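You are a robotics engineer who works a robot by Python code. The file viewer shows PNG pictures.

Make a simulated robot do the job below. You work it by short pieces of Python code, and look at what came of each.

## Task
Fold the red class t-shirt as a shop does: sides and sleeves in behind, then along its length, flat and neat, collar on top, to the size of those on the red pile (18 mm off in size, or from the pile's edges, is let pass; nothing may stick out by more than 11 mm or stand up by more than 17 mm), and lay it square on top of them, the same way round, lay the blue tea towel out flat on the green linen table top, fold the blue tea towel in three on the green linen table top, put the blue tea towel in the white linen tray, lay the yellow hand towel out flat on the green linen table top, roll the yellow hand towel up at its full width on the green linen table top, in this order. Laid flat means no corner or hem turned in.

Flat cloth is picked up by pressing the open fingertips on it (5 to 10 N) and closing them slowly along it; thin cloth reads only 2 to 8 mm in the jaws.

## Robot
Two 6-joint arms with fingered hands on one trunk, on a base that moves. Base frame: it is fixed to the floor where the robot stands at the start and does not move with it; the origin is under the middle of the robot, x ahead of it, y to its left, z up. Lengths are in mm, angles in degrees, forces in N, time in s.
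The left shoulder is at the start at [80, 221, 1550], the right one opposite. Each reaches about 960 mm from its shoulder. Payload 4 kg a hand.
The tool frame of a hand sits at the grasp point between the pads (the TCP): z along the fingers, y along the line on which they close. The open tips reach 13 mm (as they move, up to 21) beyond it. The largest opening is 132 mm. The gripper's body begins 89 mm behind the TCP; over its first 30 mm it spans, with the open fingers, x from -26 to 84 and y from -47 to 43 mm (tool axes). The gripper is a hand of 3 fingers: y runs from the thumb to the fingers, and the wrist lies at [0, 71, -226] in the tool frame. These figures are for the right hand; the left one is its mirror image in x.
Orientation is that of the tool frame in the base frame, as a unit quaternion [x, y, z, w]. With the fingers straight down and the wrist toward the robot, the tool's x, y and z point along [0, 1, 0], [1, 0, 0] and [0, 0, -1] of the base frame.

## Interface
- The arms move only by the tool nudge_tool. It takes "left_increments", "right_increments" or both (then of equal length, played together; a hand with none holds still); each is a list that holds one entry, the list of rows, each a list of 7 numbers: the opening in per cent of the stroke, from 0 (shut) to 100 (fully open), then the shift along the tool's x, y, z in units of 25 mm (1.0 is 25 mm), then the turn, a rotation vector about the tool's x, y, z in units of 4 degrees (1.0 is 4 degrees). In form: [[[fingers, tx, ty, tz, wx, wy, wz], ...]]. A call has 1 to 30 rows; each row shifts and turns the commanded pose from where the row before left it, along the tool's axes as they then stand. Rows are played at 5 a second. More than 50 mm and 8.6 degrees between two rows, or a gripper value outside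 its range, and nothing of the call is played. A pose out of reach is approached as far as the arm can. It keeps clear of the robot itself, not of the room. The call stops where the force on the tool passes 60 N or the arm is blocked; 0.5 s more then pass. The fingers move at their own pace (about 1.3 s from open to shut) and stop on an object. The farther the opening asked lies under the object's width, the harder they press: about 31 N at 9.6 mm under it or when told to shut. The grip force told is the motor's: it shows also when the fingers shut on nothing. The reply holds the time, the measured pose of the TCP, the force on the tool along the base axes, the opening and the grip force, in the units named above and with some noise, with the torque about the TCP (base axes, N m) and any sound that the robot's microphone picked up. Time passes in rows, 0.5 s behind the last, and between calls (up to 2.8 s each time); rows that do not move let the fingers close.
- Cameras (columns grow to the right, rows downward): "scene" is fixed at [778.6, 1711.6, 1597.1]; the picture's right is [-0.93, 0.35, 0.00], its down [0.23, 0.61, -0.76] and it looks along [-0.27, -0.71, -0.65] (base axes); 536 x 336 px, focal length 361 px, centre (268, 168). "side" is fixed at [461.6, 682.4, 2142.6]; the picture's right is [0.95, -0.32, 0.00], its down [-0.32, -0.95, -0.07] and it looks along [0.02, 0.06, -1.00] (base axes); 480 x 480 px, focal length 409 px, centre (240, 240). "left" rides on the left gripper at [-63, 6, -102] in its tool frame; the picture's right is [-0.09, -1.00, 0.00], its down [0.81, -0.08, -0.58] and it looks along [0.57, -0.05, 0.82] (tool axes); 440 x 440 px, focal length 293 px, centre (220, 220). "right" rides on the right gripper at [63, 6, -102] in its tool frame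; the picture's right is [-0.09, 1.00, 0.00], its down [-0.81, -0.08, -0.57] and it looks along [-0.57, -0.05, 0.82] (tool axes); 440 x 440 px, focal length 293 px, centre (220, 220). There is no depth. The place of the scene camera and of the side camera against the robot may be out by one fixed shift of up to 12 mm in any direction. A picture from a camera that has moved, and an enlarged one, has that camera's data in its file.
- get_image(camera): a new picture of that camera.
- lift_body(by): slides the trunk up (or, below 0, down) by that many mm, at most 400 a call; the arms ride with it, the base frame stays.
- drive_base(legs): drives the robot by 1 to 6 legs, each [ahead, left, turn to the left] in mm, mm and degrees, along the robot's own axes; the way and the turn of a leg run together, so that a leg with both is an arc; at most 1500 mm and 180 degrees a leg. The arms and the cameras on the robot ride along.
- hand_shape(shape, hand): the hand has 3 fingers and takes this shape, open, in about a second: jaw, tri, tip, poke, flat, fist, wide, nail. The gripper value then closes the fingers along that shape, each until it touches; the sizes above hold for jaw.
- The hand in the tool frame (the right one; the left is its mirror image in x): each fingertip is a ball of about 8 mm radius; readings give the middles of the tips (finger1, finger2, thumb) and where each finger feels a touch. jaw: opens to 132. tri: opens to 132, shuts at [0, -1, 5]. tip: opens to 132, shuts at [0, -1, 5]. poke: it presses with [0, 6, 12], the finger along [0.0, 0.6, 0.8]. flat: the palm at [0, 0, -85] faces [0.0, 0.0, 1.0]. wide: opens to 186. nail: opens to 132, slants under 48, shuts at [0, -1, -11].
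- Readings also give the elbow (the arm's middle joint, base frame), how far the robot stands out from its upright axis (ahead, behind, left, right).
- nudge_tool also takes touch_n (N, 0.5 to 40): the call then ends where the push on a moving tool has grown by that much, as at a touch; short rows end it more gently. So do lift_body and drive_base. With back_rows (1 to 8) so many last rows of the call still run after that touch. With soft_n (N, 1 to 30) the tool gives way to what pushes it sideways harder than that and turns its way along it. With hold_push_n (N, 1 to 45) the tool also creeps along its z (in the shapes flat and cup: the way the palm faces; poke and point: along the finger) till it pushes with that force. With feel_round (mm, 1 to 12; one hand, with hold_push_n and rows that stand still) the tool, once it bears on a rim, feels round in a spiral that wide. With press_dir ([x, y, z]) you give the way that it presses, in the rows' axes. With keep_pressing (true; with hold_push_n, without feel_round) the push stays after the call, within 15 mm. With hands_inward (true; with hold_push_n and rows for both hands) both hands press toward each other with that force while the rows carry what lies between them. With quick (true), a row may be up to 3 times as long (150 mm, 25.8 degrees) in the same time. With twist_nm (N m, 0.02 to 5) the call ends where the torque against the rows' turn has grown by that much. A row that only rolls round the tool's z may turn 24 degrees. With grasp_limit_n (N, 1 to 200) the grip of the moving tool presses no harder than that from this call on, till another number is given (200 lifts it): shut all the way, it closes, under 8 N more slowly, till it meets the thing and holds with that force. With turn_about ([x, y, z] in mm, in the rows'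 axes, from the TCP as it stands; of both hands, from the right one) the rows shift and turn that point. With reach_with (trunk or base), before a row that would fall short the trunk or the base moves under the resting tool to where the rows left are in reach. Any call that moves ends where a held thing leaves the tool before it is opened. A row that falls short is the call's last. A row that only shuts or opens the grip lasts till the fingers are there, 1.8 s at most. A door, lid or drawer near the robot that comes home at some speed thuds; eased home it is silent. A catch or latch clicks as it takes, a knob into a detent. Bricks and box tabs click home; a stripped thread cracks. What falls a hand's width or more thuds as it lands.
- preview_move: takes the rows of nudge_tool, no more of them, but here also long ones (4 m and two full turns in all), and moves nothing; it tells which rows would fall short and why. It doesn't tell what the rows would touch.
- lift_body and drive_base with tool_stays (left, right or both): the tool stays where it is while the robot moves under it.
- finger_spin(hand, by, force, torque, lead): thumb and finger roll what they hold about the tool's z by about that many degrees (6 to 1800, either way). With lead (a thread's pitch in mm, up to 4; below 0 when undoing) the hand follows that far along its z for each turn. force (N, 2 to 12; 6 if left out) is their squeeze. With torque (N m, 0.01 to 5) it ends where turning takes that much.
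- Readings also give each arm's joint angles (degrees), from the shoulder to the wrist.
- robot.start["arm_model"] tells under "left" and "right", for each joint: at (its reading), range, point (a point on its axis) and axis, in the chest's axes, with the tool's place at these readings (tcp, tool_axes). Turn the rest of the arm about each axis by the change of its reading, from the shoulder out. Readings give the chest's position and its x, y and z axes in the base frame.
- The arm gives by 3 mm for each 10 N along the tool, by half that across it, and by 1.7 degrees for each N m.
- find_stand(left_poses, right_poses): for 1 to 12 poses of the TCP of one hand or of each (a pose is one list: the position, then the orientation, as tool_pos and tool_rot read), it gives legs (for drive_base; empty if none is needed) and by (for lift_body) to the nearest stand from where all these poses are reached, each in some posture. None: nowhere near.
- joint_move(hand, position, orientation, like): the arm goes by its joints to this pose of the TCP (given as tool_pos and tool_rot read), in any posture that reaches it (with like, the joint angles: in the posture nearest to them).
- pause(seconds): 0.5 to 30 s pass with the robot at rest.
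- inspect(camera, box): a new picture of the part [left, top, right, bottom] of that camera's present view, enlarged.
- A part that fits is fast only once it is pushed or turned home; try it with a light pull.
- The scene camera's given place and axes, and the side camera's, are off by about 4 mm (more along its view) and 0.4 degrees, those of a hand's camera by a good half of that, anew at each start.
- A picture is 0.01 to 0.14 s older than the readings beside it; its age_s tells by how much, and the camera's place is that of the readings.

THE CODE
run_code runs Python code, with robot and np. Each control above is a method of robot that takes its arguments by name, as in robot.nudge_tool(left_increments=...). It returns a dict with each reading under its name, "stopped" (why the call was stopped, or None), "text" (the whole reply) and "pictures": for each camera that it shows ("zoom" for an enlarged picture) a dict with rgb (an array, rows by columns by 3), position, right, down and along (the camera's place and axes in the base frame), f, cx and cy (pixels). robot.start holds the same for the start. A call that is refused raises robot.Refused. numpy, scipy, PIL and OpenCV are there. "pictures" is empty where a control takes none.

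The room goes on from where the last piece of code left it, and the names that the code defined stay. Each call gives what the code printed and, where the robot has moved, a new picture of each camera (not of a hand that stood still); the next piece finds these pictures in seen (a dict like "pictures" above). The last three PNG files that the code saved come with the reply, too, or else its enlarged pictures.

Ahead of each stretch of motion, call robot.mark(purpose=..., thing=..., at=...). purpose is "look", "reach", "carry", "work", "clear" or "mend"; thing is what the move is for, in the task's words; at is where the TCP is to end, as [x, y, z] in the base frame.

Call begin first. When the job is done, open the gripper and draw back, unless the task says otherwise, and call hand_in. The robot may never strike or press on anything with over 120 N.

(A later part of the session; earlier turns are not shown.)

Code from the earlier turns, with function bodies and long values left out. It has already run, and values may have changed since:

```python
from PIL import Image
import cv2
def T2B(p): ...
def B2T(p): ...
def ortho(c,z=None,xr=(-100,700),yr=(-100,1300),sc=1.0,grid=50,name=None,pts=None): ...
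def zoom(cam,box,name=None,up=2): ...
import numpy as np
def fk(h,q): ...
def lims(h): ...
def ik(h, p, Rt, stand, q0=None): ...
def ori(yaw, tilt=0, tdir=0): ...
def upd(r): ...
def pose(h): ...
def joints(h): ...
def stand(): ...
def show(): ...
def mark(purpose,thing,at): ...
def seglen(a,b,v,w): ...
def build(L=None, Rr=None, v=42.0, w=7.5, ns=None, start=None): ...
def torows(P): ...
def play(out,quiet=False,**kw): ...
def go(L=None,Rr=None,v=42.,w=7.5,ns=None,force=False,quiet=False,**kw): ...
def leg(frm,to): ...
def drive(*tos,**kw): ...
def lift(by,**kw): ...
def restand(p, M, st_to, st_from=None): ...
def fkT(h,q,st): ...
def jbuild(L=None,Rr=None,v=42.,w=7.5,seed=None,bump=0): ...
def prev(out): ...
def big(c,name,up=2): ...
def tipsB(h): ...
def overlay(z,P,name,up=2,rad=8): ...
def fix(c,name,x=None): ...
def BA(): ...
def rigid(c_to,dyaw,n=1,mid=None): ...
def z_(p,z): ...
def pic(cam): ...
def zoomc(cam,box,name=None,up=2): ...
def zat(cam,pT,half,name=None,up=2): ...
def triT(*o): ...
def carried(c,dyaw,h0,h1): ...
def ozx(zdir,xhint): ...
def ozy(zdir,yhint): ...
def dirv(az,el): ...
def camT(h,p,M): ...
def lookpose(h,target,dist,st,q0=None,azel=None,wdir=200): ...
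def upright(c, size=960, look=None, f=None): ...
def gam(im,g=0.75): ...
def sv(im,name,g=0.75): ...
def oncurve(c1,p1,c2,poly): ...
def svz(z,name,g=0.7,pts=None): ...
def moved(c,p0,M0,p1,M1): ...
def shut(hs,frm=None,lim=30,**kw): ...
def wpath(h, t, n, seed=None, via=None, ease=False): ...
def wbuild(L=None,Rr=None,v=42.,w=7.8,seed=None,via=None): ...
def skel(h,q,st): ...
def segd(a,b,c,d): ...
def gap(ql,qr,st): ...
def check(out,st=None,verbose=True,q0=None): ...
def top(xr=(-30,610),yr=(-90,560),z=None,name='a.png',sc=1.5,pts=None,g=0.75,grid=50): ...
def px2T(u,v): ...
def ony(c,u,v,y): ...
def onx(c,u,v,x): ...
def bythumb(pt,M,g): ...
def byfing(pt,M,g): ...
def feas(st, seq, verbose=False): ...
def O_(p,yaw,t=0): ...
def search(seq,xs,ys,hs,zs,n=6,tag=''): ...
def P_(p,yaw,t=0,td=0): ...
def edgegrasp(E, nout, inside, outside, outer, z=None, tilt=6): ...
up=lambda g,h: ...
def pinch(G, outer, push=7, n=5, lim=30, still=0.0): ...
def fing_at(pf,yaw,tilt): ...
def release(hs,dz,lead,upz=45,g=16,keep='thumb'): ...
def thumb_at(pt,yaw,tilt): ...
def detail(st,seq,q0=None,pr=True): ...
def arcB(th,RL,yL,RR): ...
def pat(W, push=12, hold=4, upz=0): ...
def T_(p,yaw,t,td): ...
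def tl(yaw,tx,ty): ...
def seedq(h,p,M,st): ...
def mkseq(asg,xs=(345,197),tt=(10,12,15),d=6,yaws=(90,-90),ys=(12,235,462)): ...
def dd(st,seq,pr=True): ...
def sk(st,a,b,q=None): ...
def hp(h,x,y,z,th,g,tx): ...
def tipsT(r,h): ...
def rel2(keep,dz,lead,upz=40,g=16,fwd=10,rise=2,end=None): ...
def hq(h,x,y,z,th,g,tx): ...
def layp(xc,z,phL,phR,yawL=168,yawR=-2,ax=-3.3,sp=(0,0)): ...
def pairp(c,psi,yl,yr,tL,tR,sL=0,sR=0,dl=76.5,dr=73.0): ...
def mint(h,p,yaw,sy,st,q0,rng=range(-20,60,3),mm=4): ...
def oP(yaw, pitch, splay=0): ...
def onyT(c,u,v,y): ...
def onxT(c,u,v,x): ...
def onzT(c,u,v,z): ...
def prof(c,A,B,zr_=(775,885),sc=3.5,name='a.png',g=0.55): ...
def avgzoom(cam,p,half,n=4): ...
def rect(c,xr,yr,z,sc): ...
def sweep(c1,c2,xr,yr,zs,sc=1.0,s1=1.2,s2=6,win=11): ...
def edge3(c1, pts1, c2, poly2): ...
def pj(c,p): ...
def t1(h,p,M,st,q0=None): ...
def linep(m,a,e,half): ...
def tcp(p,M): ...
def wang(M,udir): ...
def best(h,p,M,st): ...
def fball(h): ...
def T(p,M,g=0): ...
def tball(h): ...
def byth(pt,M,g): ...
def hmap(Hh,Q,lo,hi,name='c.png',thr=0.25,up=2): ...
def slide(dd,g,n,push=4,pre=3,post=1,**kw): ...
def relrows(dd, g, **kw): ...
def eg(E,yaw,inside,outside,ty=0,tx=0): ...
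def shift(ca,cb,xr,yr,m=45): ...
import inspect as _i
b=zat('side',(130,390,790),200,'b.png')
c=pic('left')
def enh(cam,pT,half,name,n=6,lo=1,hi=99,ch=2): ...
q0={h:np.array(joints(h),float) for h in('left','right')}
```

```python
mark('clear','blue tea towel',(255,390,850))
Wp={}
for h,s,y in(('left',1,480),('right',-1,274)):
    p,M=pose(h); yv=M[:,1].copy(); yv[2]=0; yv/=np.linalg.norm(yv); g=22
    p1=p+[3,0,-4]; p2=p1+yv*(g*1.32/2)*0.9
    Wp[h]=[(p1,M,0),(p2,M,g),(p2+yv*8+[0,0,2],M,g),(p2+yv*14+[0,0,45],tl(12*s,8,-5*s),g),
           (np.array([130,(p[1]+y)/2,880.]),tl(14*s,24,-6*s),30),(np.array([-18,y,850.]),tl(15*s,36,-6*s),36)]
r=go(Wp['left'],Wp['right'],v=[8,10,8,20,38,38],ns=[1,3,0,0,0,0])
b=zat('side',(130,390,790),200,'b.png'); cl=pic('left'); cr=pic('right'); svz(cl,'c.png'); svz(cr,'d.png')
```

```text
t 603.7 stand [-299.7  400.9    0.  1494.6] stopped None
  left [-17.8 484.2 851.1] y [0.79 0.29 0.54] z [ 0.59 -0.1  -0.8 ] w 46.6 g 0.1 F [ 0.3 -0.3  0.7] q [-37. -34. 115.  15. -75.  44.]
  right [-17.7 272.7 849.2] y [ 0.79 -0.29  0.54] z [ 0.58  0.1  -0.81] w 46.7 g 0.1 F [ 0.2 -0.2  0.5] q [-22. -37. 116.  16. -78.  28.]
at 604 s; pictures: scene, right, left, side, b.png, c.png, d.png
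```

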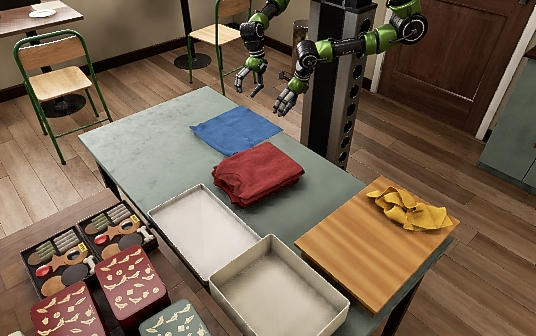

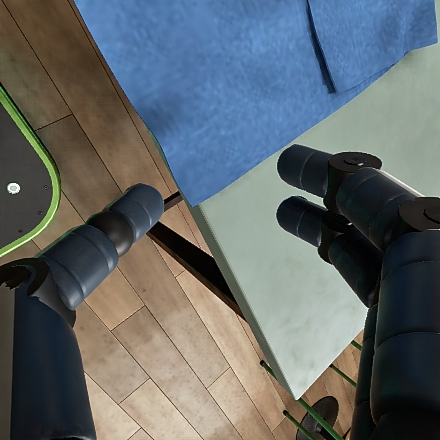

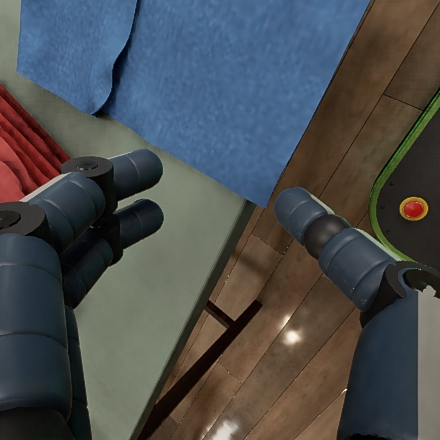

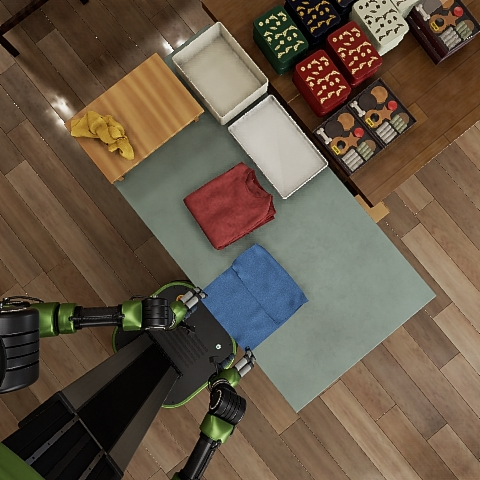

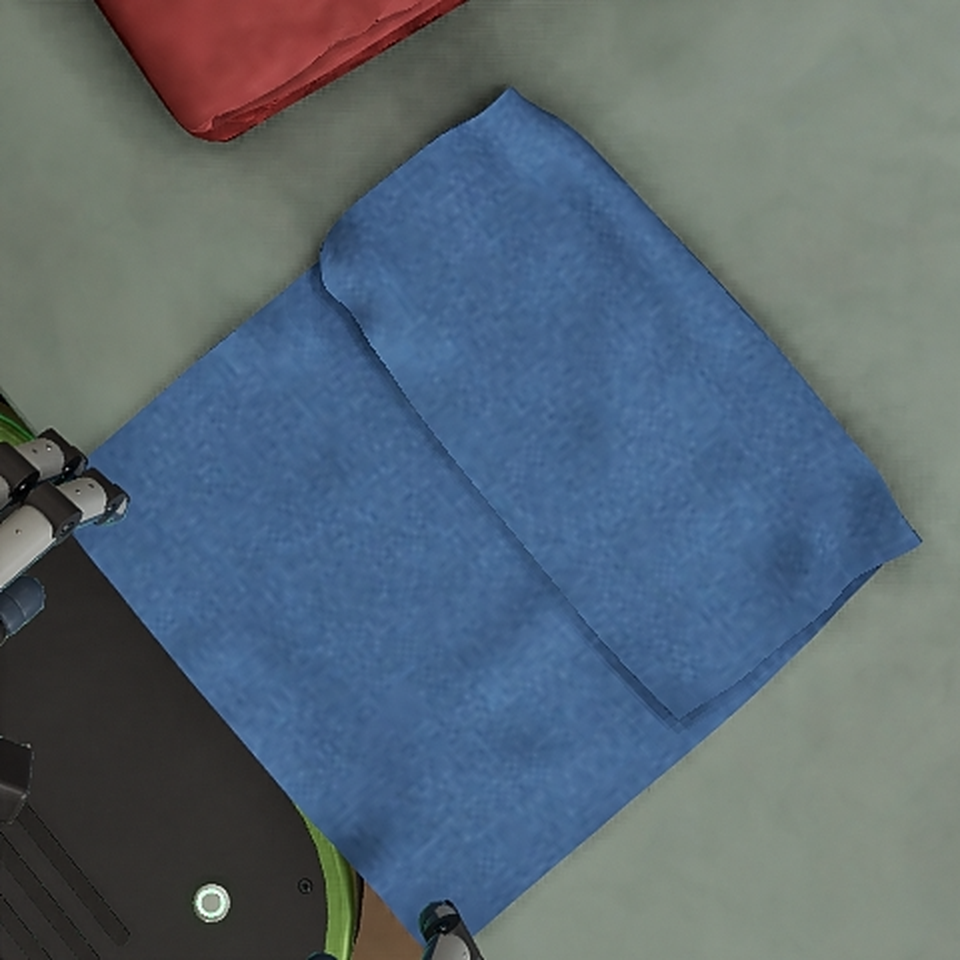

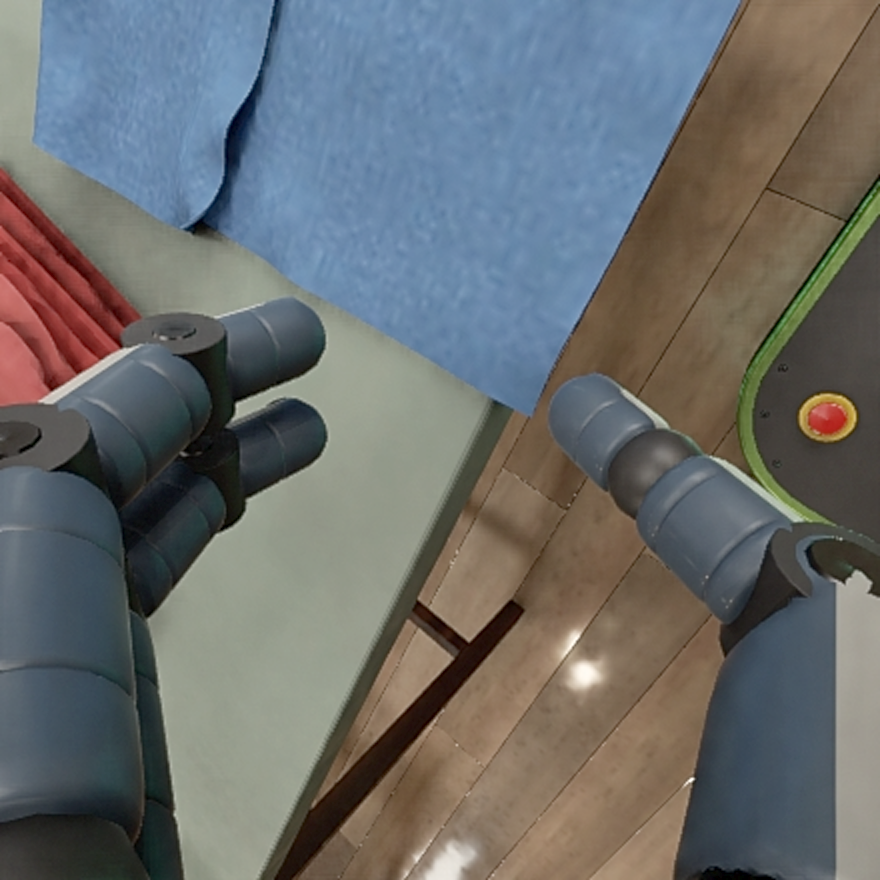

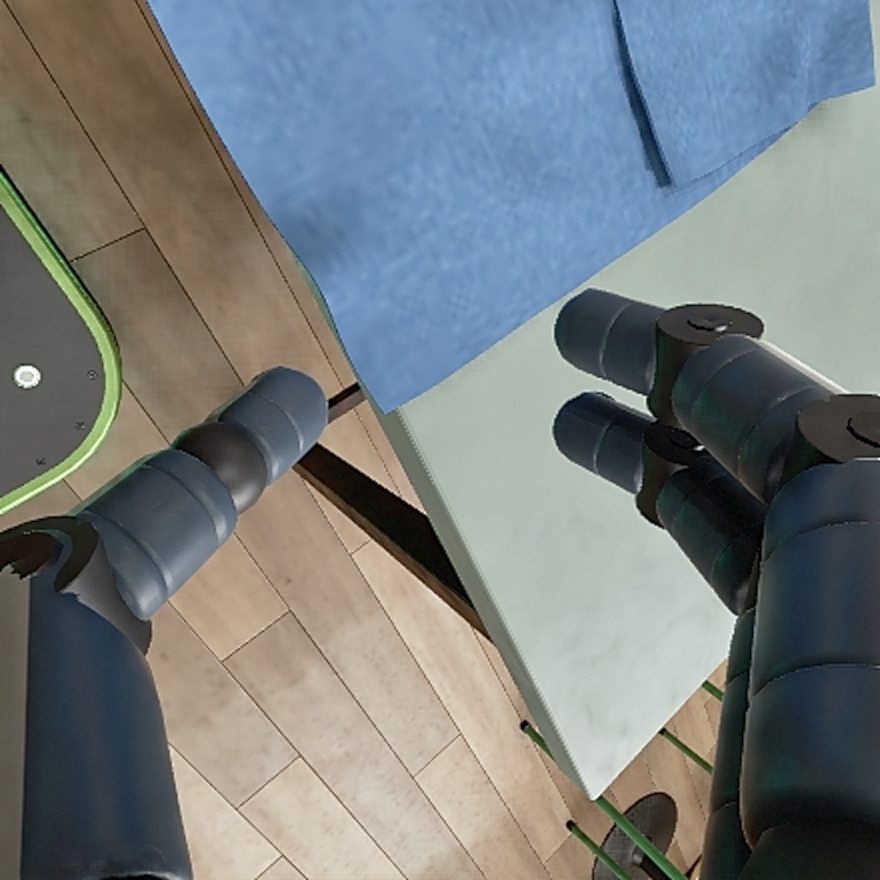

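```python
print('L corner',onzT(cl,531,416,782),'edge',onzT(cl,494,398,780),onzT(cl,262,878,780),'hem',onzT(cl,600,282,782),onzT(cl,738,2,782),'side',onzT(cl,330,303,782))
print('R corner',onzT(cr,386,412,782),'edge',onzT(cr,400,408,780),onzT(cr,597,798,780),'hem',onzT(cr,345,345,782),onzT(cr,302,262,782),onzT(cr,150,2,782),'side',onzT(cr,600,272,782))
print('tri Lcorner',triT((cl,531,416),(b,43,496)))
for nm,(u,v),z in [('foldL',(512,87),787),('f2',(580,135),787),('f3',(740,308),787),('f4',(878,470),787),('foldR',(922,541),787),('flapR',(678,720),787),('flapmid',(500,513),787)]: print(nm,onzT(b,u,v,z))
print('tri foldL',triT((cl,35,141),(b,512,87)),'foldR',triT((cr,874,85),(b,922,541)),'flapR',triT((cr,672,186),(b,678,720)))
```

```text
L corner [-16.7 500.2 782. ] edge [ -2.2 502.8 780. ] [ -5.7 829.8 780. ] hem [-15.9 455.  782. ] [-13.3 386.3 782. ] side [ 71.4 505.8 782. ]
R corner [ -5.3 250.4 782. ] edge [3.00e-01 2.48e+02 7.80e+02] [  3.8   3.5 780. ] hem [ -7.4 276.  782. ] [ -7.7 302.6 782. ] [-11.9 367.7 782. ] side [ 96.1 250.3 782. ]
tri Lcorner (array([-16.8, 501.9, 779.6]), [1.1, 1.1])
foldL [244.1 513.  787. ]
f2 [253.7 479.3 787. ]
f3 [260.3 380.7 787. ]
f4 [262.6 292.1 787. ]
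foldR [258.2 257.8 787. ]
flapR [132.  264.3 787. ]
flapmid [128.  377.3 787. ]
tri foldL (array([243.3, 512.6, 797.7]), [0.2, 0.2]) foldR (array([257.3, 260.3, 799.7]), [0.4, 0.4]) flapR (array([132.2, 266.1, 791.1]), [1.2, 1.2])
at 604 s; pictures: none, as the robot has not moved
```

```python
ML=tl(10,42,-1); MR=tl(-10,42,1); print(ML.round(2))
A={'left':[byfing((14,478,804),ML,36),byfing((9,478,794),ML,15),byfing((8,478,787.8),ML,13)],
   'right':[byfing((20,272,804),MR,36),byfing((18,272,794),MR,21),byfing((17,272,787.8),MR,20)]}
for i in range(3):
    print(sk(stand(),A['left'][i][:2],A['right'][i][:2],{h:np.array(joints(h),float) for h in A})[:2])
    for h in A:
        p,M,g=A[h][i]; print(h,'thumb',(p+M@np.array([0,-g*.66-8,4])).round(1))
```

```text
[[-0.12  0.73  0.67]
 [ 0.98  0.18 -0.02]
 [-0.13  0.66 -0.74]]
([('l', 0, 38, [-51, -28, 99, 3, -64, 57]), ('r', 0, 34, [-37, -32, 101, 5, -63, 42])], (23, 4, 4))
left thumb [-33.2 466.6 763.1]
right thumb [-27.2 283.4 763.1]
([('l', 0, 38, [-49, -28, 99, 4, -64, 55]), ('r', 0, 35, [-35, -31, 100, 5, -63, 41])], (27, 4, 4))
left thumb [-17.9 471.6 771.3]
right thumb [-14.7 279.8 766.1]
([('l', 0, 38, [-49, -28, 98, 4, -63, 55]), ('r', 0, 35, [-36, -31, 99, 5, -62, 41])], (28, 4, 4))
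left thumb [-17.  472.1 766.8]
right thumb [-14.7 279.6 760.7]
at 604 s; pictures: none, as the robot has not moved
```

```python
ML=tl(10,42,-2); MR=tl(-10,42,2)
A={'left':[byfing((14,480,804),ML,36),byfing((9,480,795),ML,15),byfing((8,480,789.3),ML,13)],
   'right':[byfing((20,270,804),MR,36),byfing((18,270,795),MR,21),byfing((17,270,789.3),MR,20)]}
mark('reach','blue tea towel',(0,375,785))
r=go(A['left'],A['right'],v=[20,8,4],ns=[0,3,2],force=True)
for h in A: print(h,tipsT(r,h),r.get(h+'_touch'))
cl=pic('left'); cr=pic('right'); svz(cl,'c.png'); svz(cr,'d.png'); a=zat('scene',(0,390,785),130,'a.png')
```

```text
t 606.7 stand [-299.7  400.9    0.  1492.8] stopped None
  left [ -9.8 474.5 782.1] y [0.73 0.19 0.65] z [ 0.67 -0.03 -0.74] w 15.7 g 0.0 F [-0.2  0.7  1.8] q [-48. -28.  99.   4. -63.  54.]
  right [ -2.6 271.8 779.4] y [ 0.73 -0.19  0.66] z [ 0.67  0.03 -0.74] w 27.7 g 0.0 F [0.1 0.3 1.2] q [-32. -32. 100.   6. -62.  37.]
left [array([  7.5, 465.5, 791.2]), array([  5. , 489. , 787.4]), array([-19.6, 470.9, 768.7])] None
right [array([ 17.7, 279.3, 791.9]), array([ 16.5, 256.2, 788.7]), array([-15.7, 277. , 762.1])] None
at 607 s; pictures: scene, right, left, side, c.png, d.png, a.png
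```

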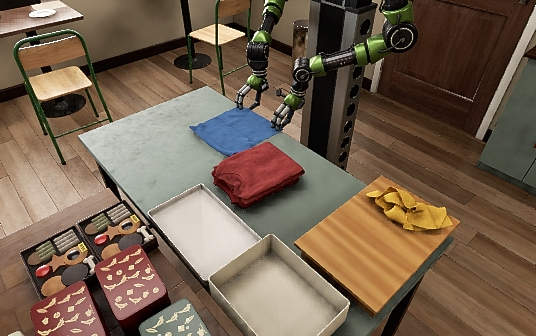

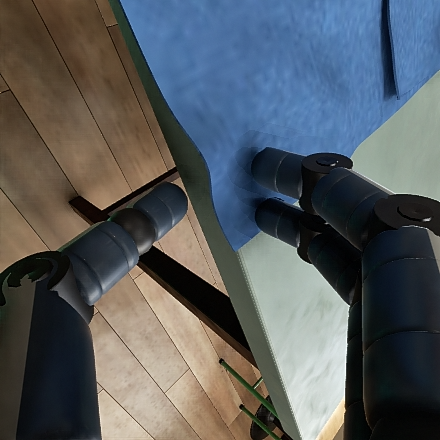

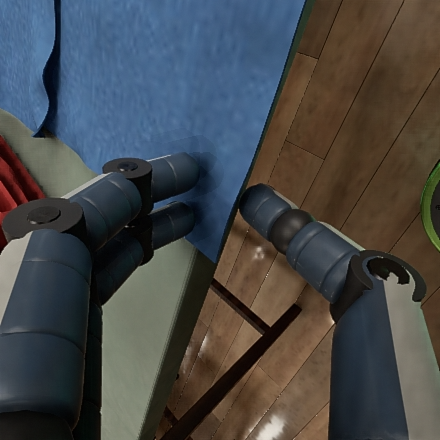

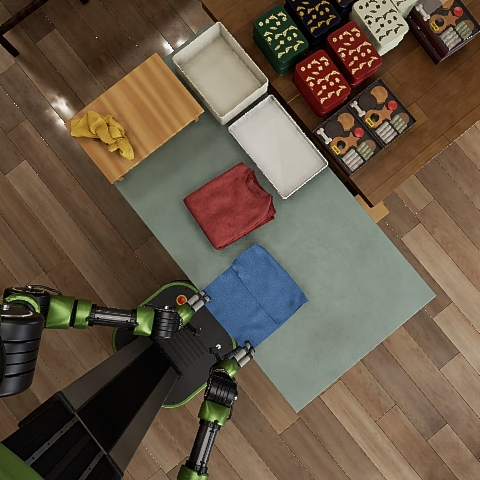

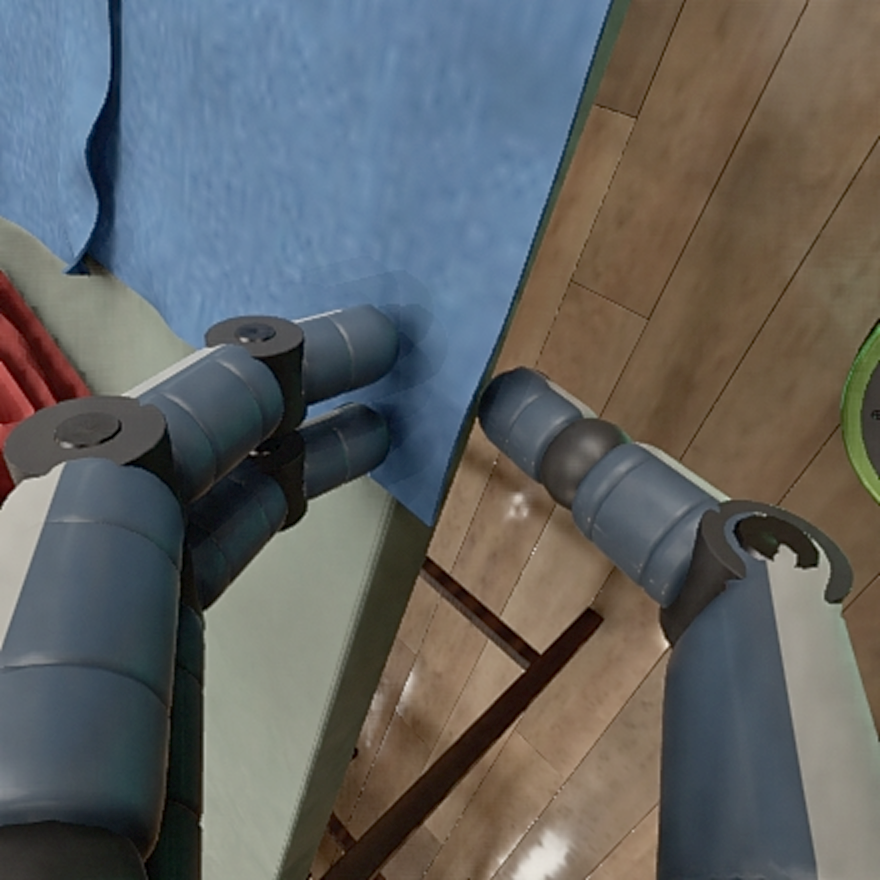

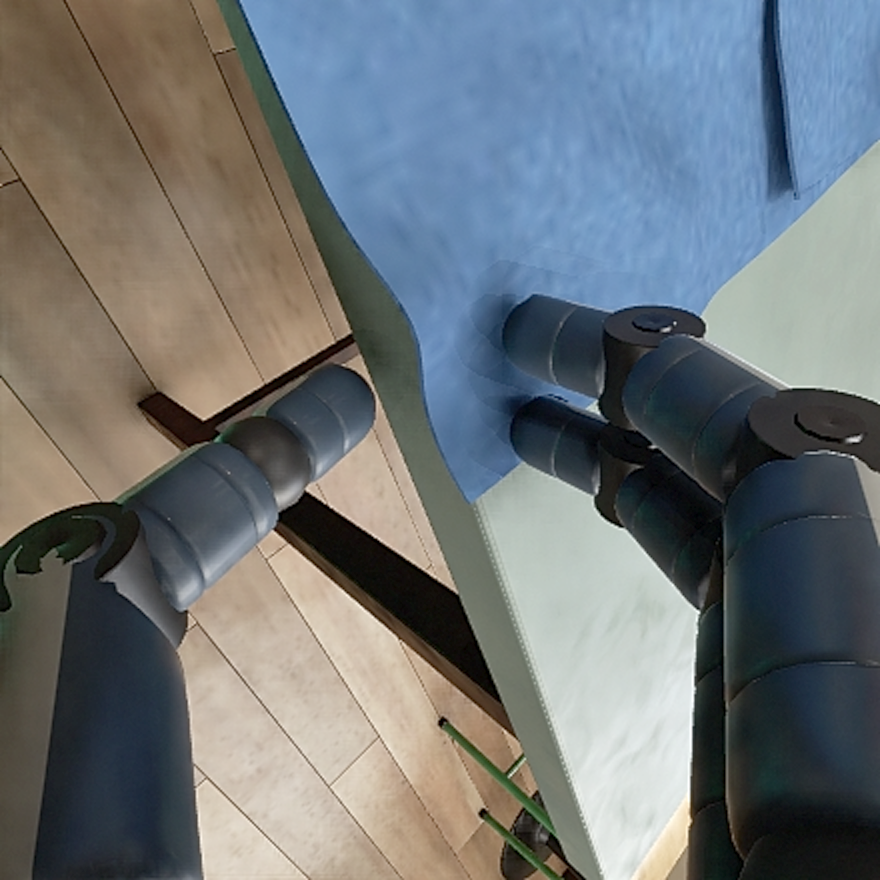

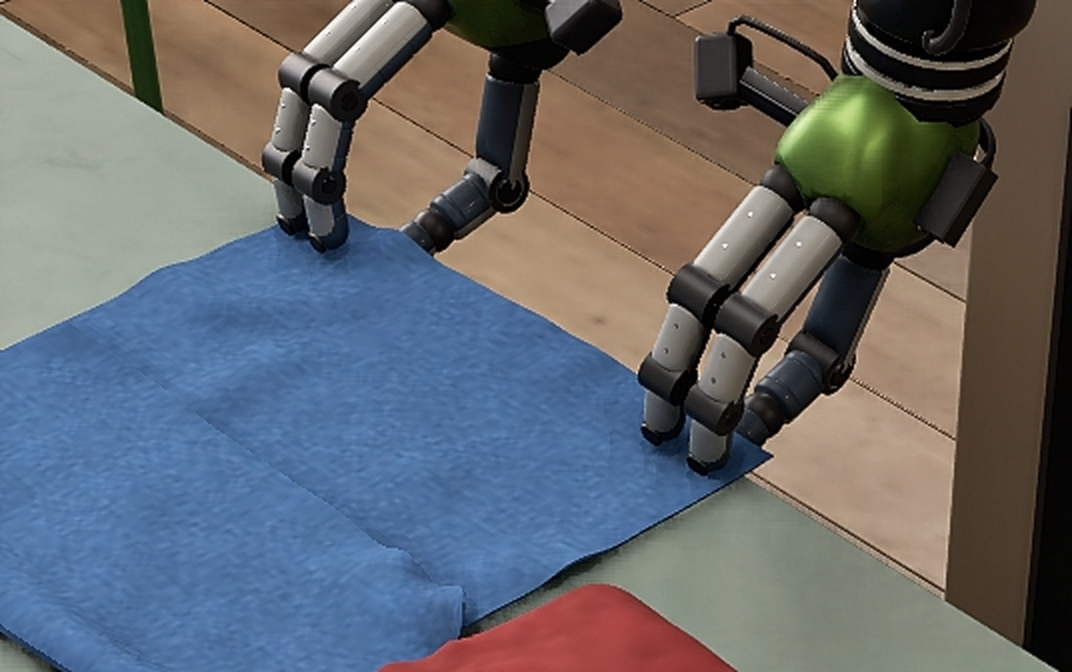

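```python
B={'left':[byfing((8,480,788.5),ML,13),byfing((0,480,788.5),ML,3),byfing((-3,480,788.8),ML,0),byfing((-3,480,788.8),ML,0)],
   'right':[byfing((17,270,788.0),MR,20),byfing((1,270,788.0),MR,3),byfing((-3,270,788.3),MR,0),byfing((-3,270,788.3),MR,0)]}
r=go(B['left'],B['right'],ns=[1,6,1,3],force=True,grasp_limit_n=22)
for h in A: print(h,tipsT(r,h),r.get(h+'_touch'))
cl=pic('left'); cr=pic('right'); svz(cl,'c.png'); svz(cr,'d.png'); a=zat('scene',(60,390,785),150,'a.png')
```

```text
t 610.0 stand [-299.7  400.9    0.  1492.8] stopped stopped in row 11 (right hand): the force on the tool passed its limit at 96 N (the readings are from after the stop); the commanded pose is now the measured one
  left [-12.8 480.1 786.2] y [0.73 0.19 0.65] z [ 0.67 -0.03 -0.74] w 3.5 g 4.8 F [0.2 0.5 0.8] q [-48. -29. 100.   4. -64.  53.]
  right [-10.3 272.4 791.5] y [ 0.73 -0.18  0.66] z [ 0.68  0.03 -0.73] w 0.0 g 21.7 F [ 0.8 -0.2  3.5] q [-34. -34. 103.   5. -62.  39.]
left [array([ -3.3, 469.4, 790.1]), array([ -4.6, 492.9, 786.7]), array([-15.6, 478.8, 780.6])] [None, [15.4, 6.6, 13.5], None]
right [array([ -3.4, 284. , 792.1]), array([ -1.8, 258.7, 791.6]), array([ -9.9, 273.6, 784.3])] None
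at 610 s; hardest force stop 96 N; pictures: scene, right, left, side, c.png, d.png, a.png
```

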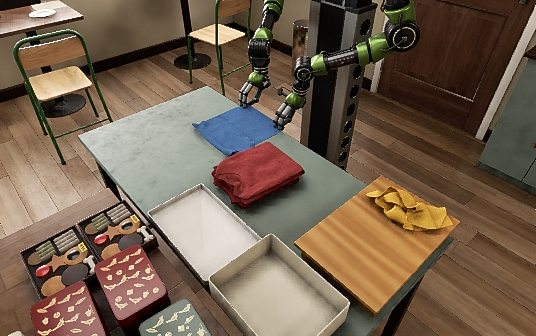

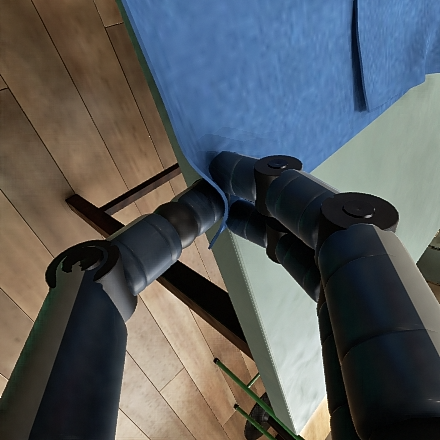

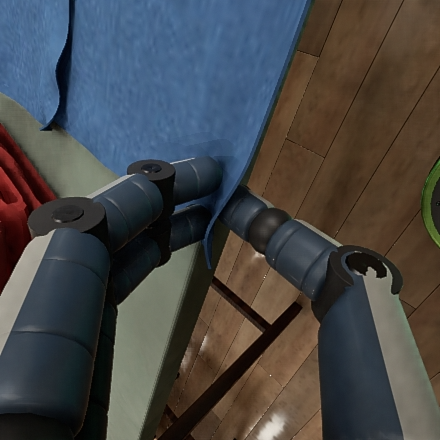

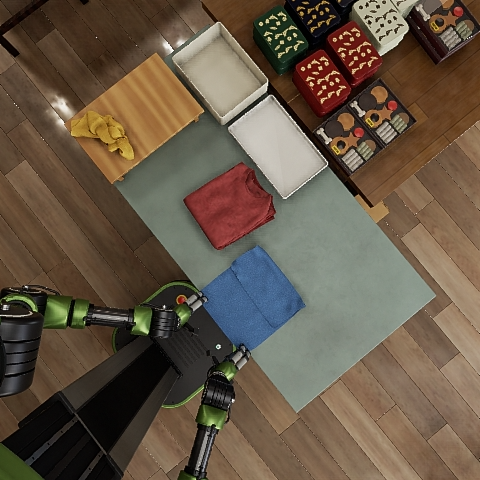

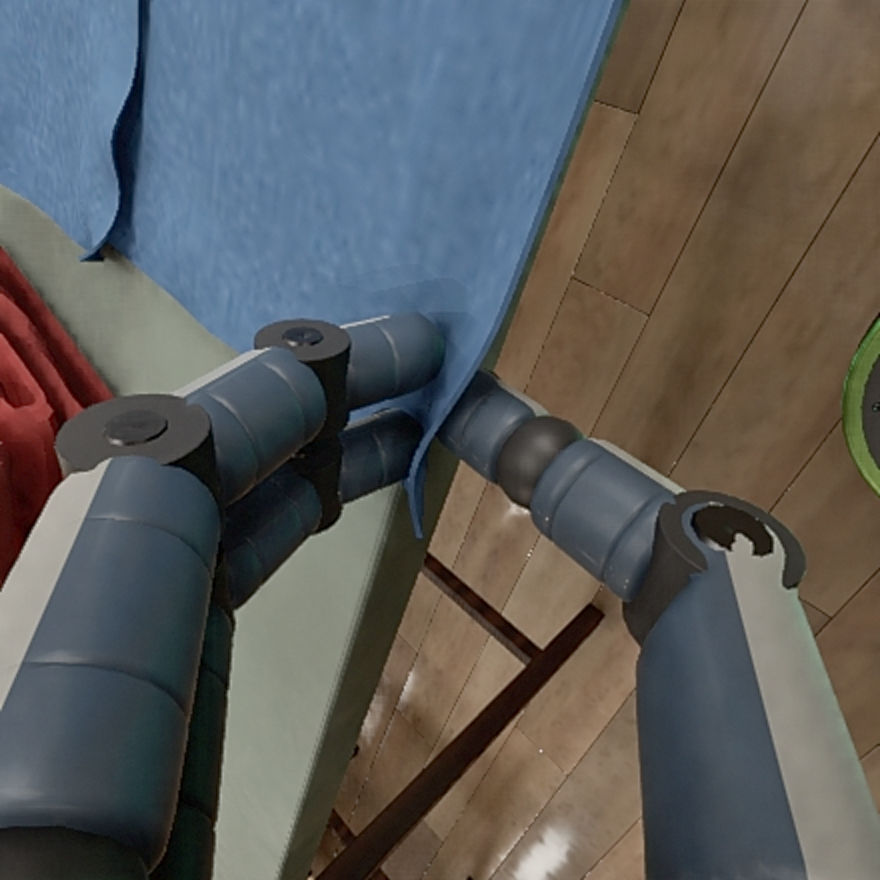

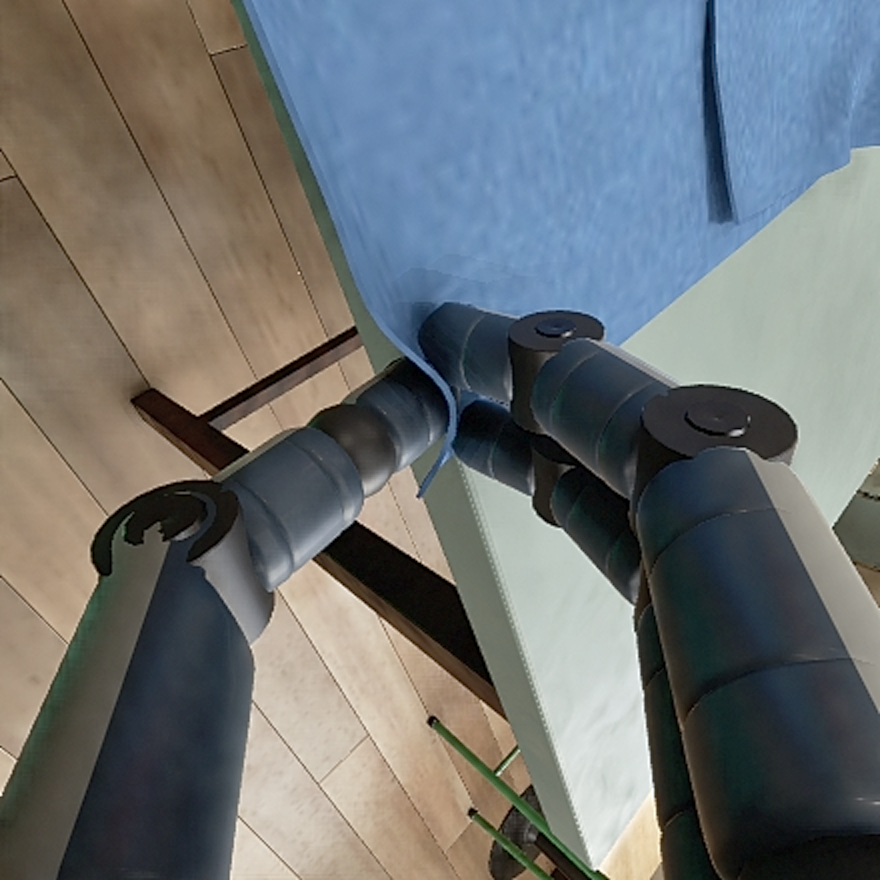

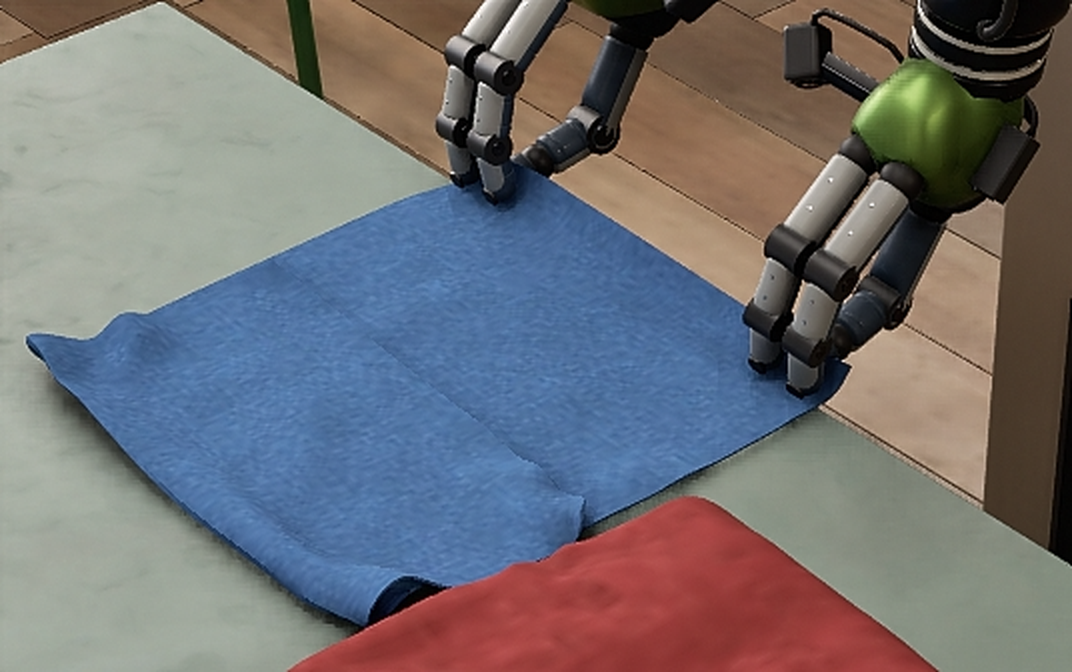

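```python
b=zat('side',(130,390,790),200,'b.png'); a2=zat('scene',(220,480,790),70,'a.png'); a3=zat('scene',(220,280,790),70,'c.png')
print(onzT(cl,418,537,790),onzT(cr,420,496,790))
```

```text
[-17.9 509.9 790. ] [-20.8 254.7 790. ]
at 610 s; pictures: b.png, a.png, c.png
```

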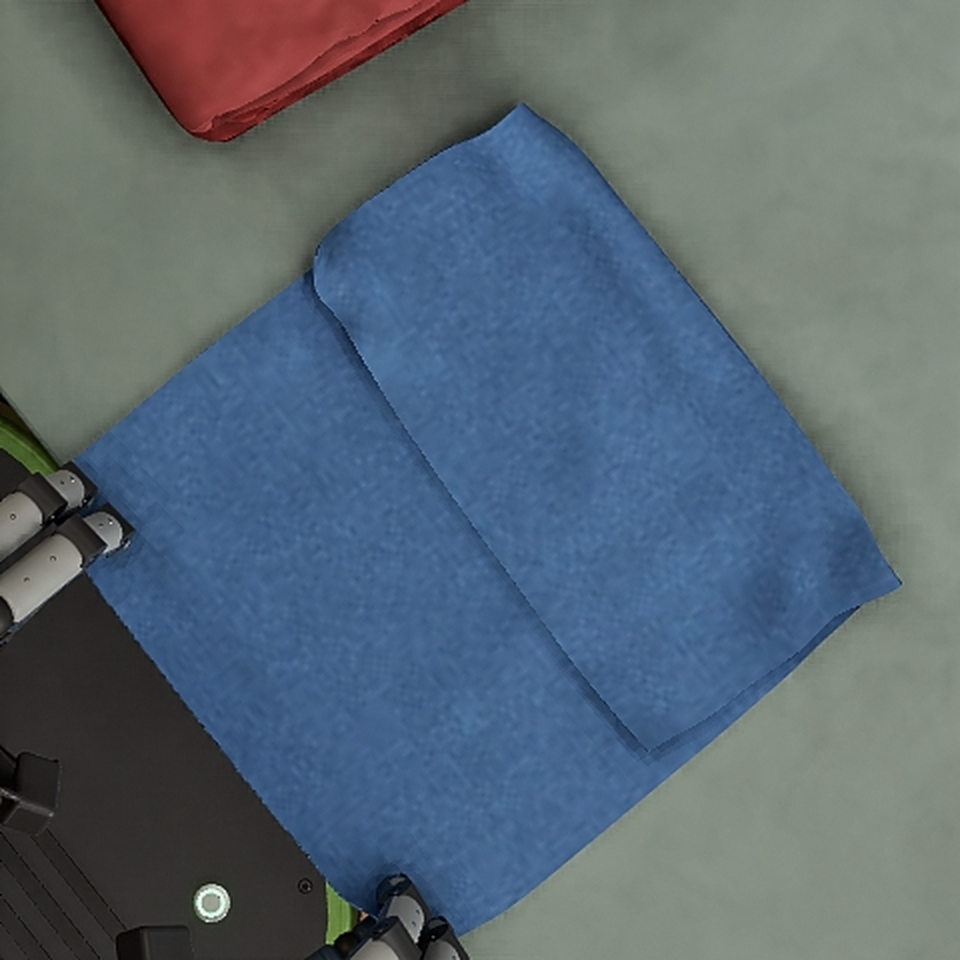

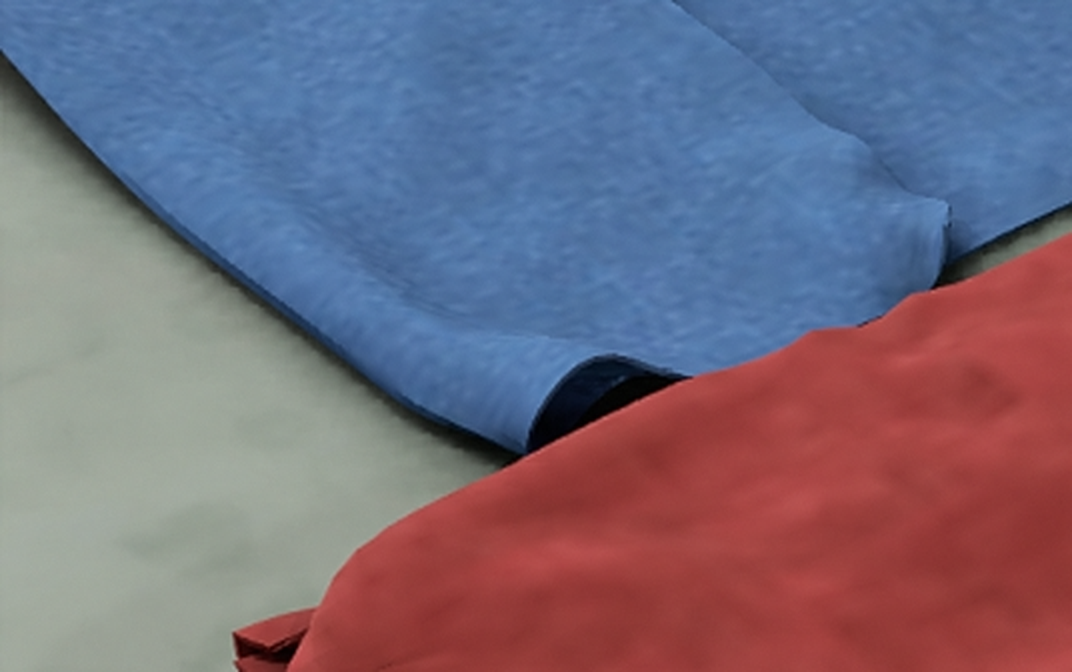

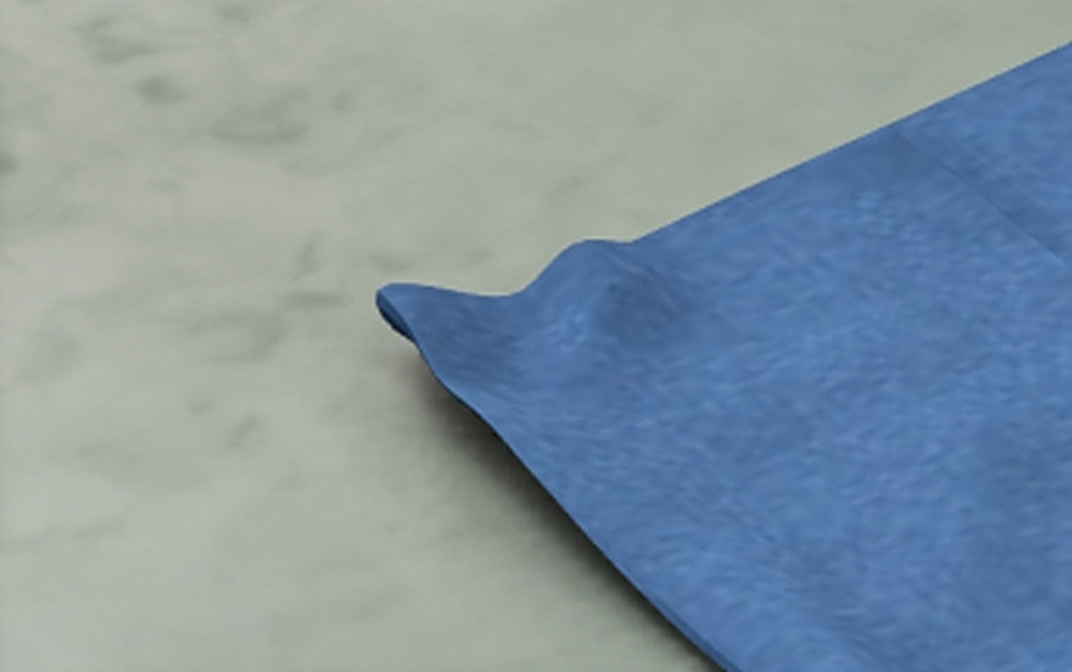

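```python
for nm,(u,v),z in [('foldL',(523,102),797),('f2',(578,148),790),('f3',(730,332),787),('f4',(862,512),789),('foldR',(902,583),799),('flapR',(650,750),790),('flapmid',(480,540),788),('flapL',(314,270),790),('sideL',(200,357),782),('sideR',(640,788),782),('sideR2',(520,900),782),('hem',(200,722),784),('hem',(120,612),784),('hem',(300,848),784)]: print(nm,onzT(b,u,v,z))
```

```text
foldL [243.  505.1 797. ]
f2 [249.4 475.6 790. ]
f3 [250.7 375.6 787. ]
f4 [246.2 283.1 789. ]
foldR [239.9 251.7 799. ]
flapR [115.2 262.5 790. ]
flapmid [114.5 373.9 788. ]
flapL [130.8 505.2 790. ]
sideL [ 70.4 506.8 782. ]
sideR [101.9 251.7 782. ]
sideR2 [ 33.9 247.2 782. ]
hem [-24.1 388.1 784. ]
hem [-21.8 444.7 784. ]
hem [-24.  321.5 784. ]
at 610 s; pictures: none, as the robot has not moved
```

```python
mark('work','blue tea towel',(212,380,818))
pl,Ml=pose('left'); pr,Mr=pose('right')
W=[(20,838,42),(65,877,39),(112,897,33),(155,877,24),(190,845,13),(211,817,4)]
L=[(pl+[-4,0,2],Ml,0),(pl+[-4,0,3],Ml,0)]; R_=[(pr+[-3,0,3],Mr,0),(pr+[-4,0,3],Mr,0)]
for i,(x,z,tx) in enumerate(W):
    dy=4*(i+1)/len(W)
    L.append(T((x,480+dy,z),tl(10,tx,-3),0)); R_.append(T((x-1,273+dy,z),tl(-10,tx,3),0))
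r=go(L,R_,v=18,w=4,ns=[1,3]+[0]*len(W),force=True,grasp_limit_n=22)
b=zat('side',(160,380,790),190,'b.png'); a=zat('scene',(160,390,795),140,'a.png')
```

```text
t 616.1 stand [-299.7  400.9    0.  1493.5] stopped None
  left [211.9 483.7 823.1] y [0.98 0.18 0.06] z [ 0.07 -0.05 -1.  ] w 0.8 g 22.5 F [ 0.7 -0.6  0.3] q [ -13.   21.   58.   18. -111.   24.]
  right [210.  275.4 819.2] y [ 0.98 -0.18  0.05] z [ 0.06  0.06 -1.  ] w 0.0 g 22.2 F [ 0.3  1.2 -0.5] q [  -9.   19.   60.   15. -113.   19.]
at 616 s; pictures: scene, right, left, side, b.png, a.png
```

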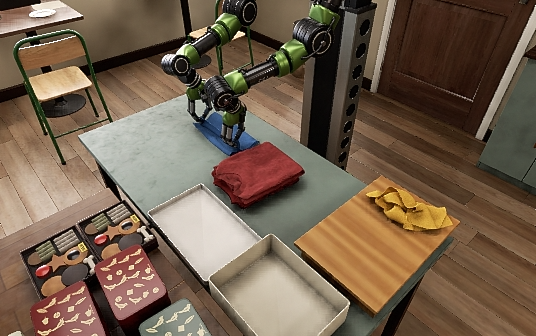

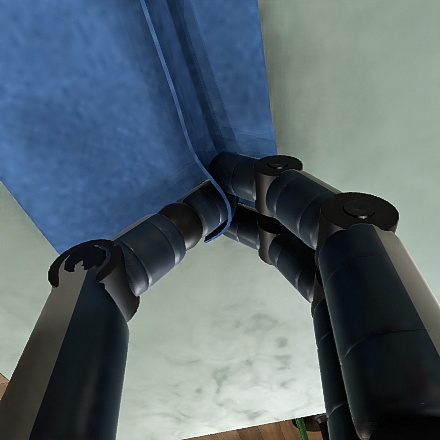

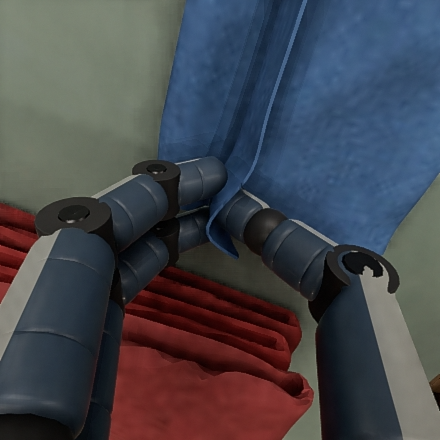

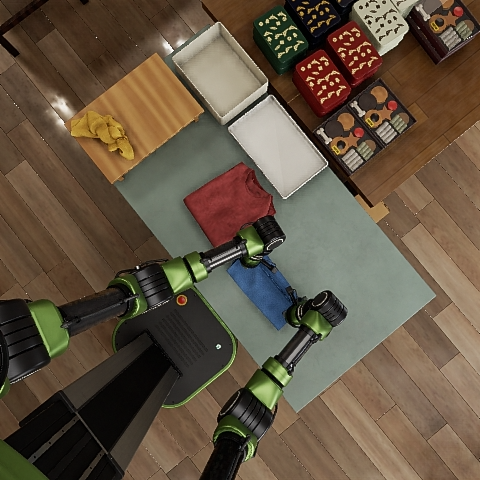

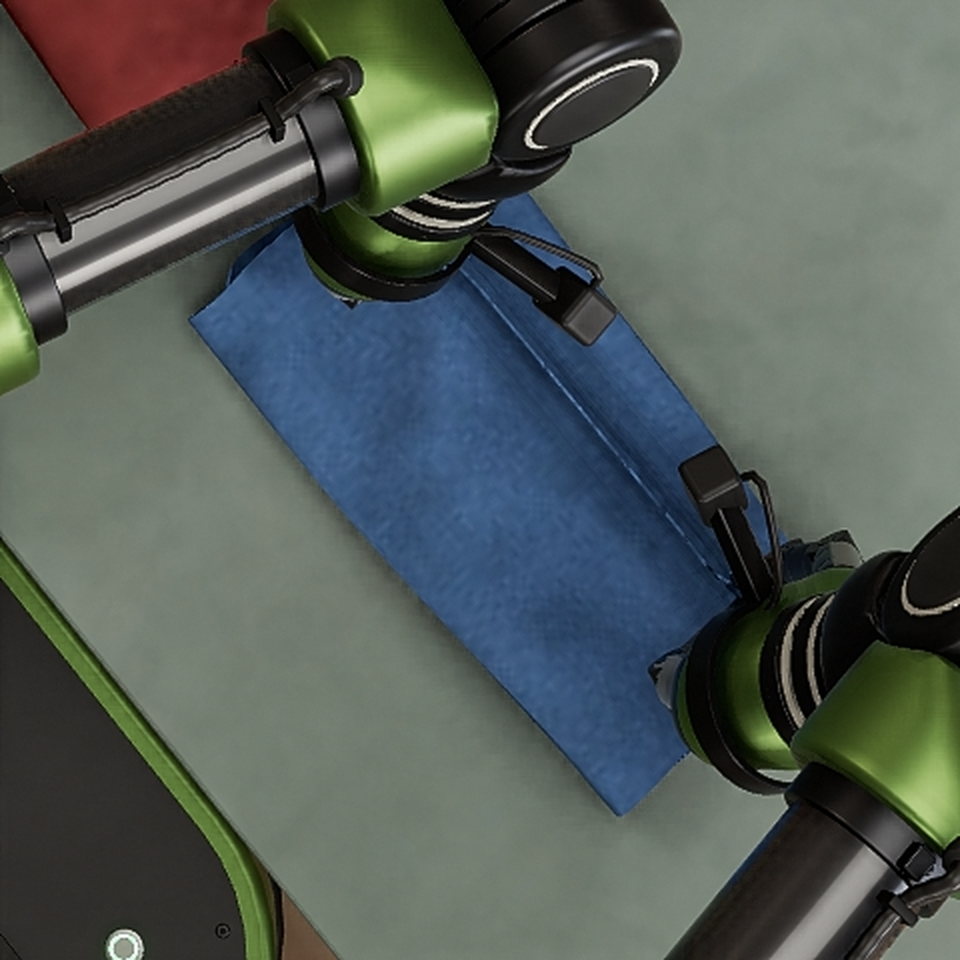

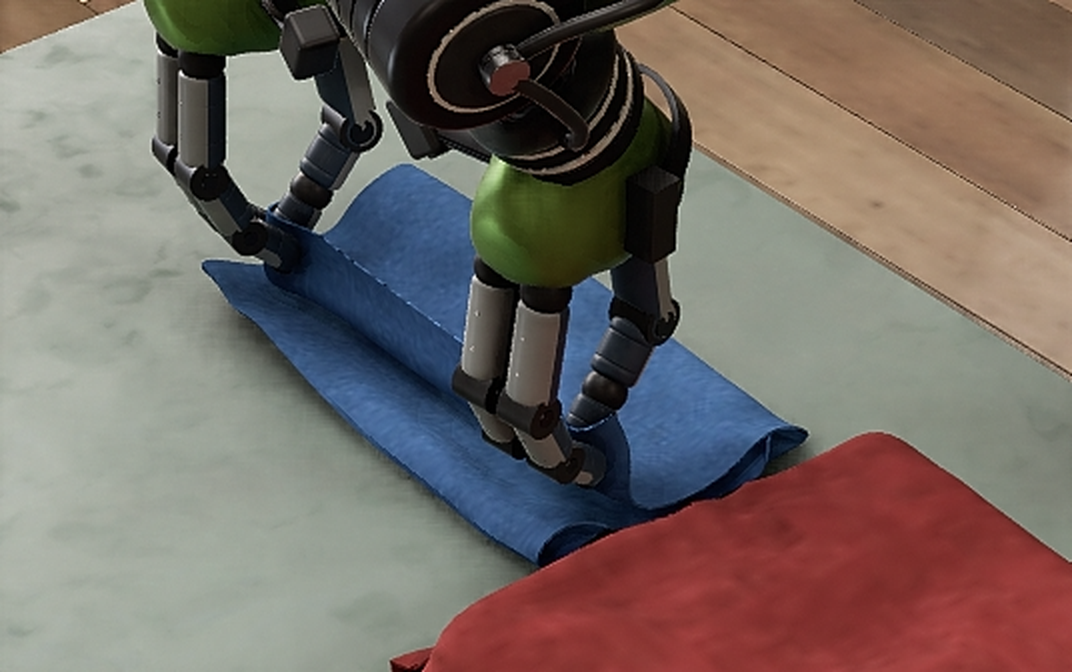

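```python
print('fold2 L',triT((b,189,319),(a,807,434)),'R',triT((b,621,815),(a,405,164)))
print(onzT(b,400,577,790),'far',onzT(b,640,340,787),onzT(b,535,200,792),onzT(b,778,535,790))
cl=pic('left'); cr=pic('right')
print('hem edge',edge3(b,[(500,310),(580,410),(660,510),(720,578)],a,[(270,208),(325,236),(400,295),(462,345),(560,420)]))
print('L corner',onzT(cl,476,514,826),'R corner',onzT(cr,410,484,826))
print(onzT(b,228,282,790))
```

```text
fold2 L (array([109.4, 504.5, 784.8]), [0.6, 0.6]) R (array([122.5, 245.4, 798.4]), [2.7, 2.7])
[110.6 372.7 790. ] far [244.1 385.5 787. ] [246.3 455.2 792. ] [237.9 291.6 790. ]
hem edge [(array([206.7, 431.1, 821.5]), [0.2, 0.2]), (array([206.5, 381.7, 823.2]), [0.2, 0.2]), (array([206.3, 332.6, 825.2]), [0.1, 0.1]), (array([207.5, 298.2, 826.4]), [0.1, 0.1])]
L corner [197.8 503.2 826. ] R corner [201. 266. 826.]
[130.4 506.5 790. ]
at 616 s; pictures: none, as the robot has not moved
```

```python
Wp={}
for h,s,y in(('left',1,484),('right',-1,277)):
    M=tl(10*s,3,-3*s); g=24
    Wp[h]=[T((223,y,809),M,0),bythumb((217,y-1*s,807),M,g),bythumb((226,y,804),M,g),bythumb((240,y+1*s,803),M,g),bythumb((249,y+2*s,812),tl(10*s,6,-3*s),g),bythumb((240,y+6*s,870),tl(10*s,14,-4*s),g)]
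r=go(Wp['left'],Wp['right'],v=[8,10,6,6,8,22],ns=[0,3,0,0,0,0],force=True)
b=zat('side',(175,380,790),170,'b.png'); a=zat('scene',(175,385,795),130,'a.png')
```

```text
t 620.4 stand [-299.7  400.9    0.  1493.5] stopped None
  left [262.7 494.2 876.9] y [0.96 0.18 0.23] z [ 0.24 -0.07 -0.97] w 31.8 g 0.1 F [-0.5 -0.4  0.6] q [ -11.   19.   70.   16. -113.   22.]
  right [260.8 267.4 879.5] y [ 0.96 -0.18  0.23] z [ 0.24  0.07 -0.97] w 31.8 g 0.2 F [-0.1  0.4  0.2] q [  -7.   18.   73.   14. -114.   18.]
at 620 s; pictures: scene, right, left, side, b.png, a.png
```

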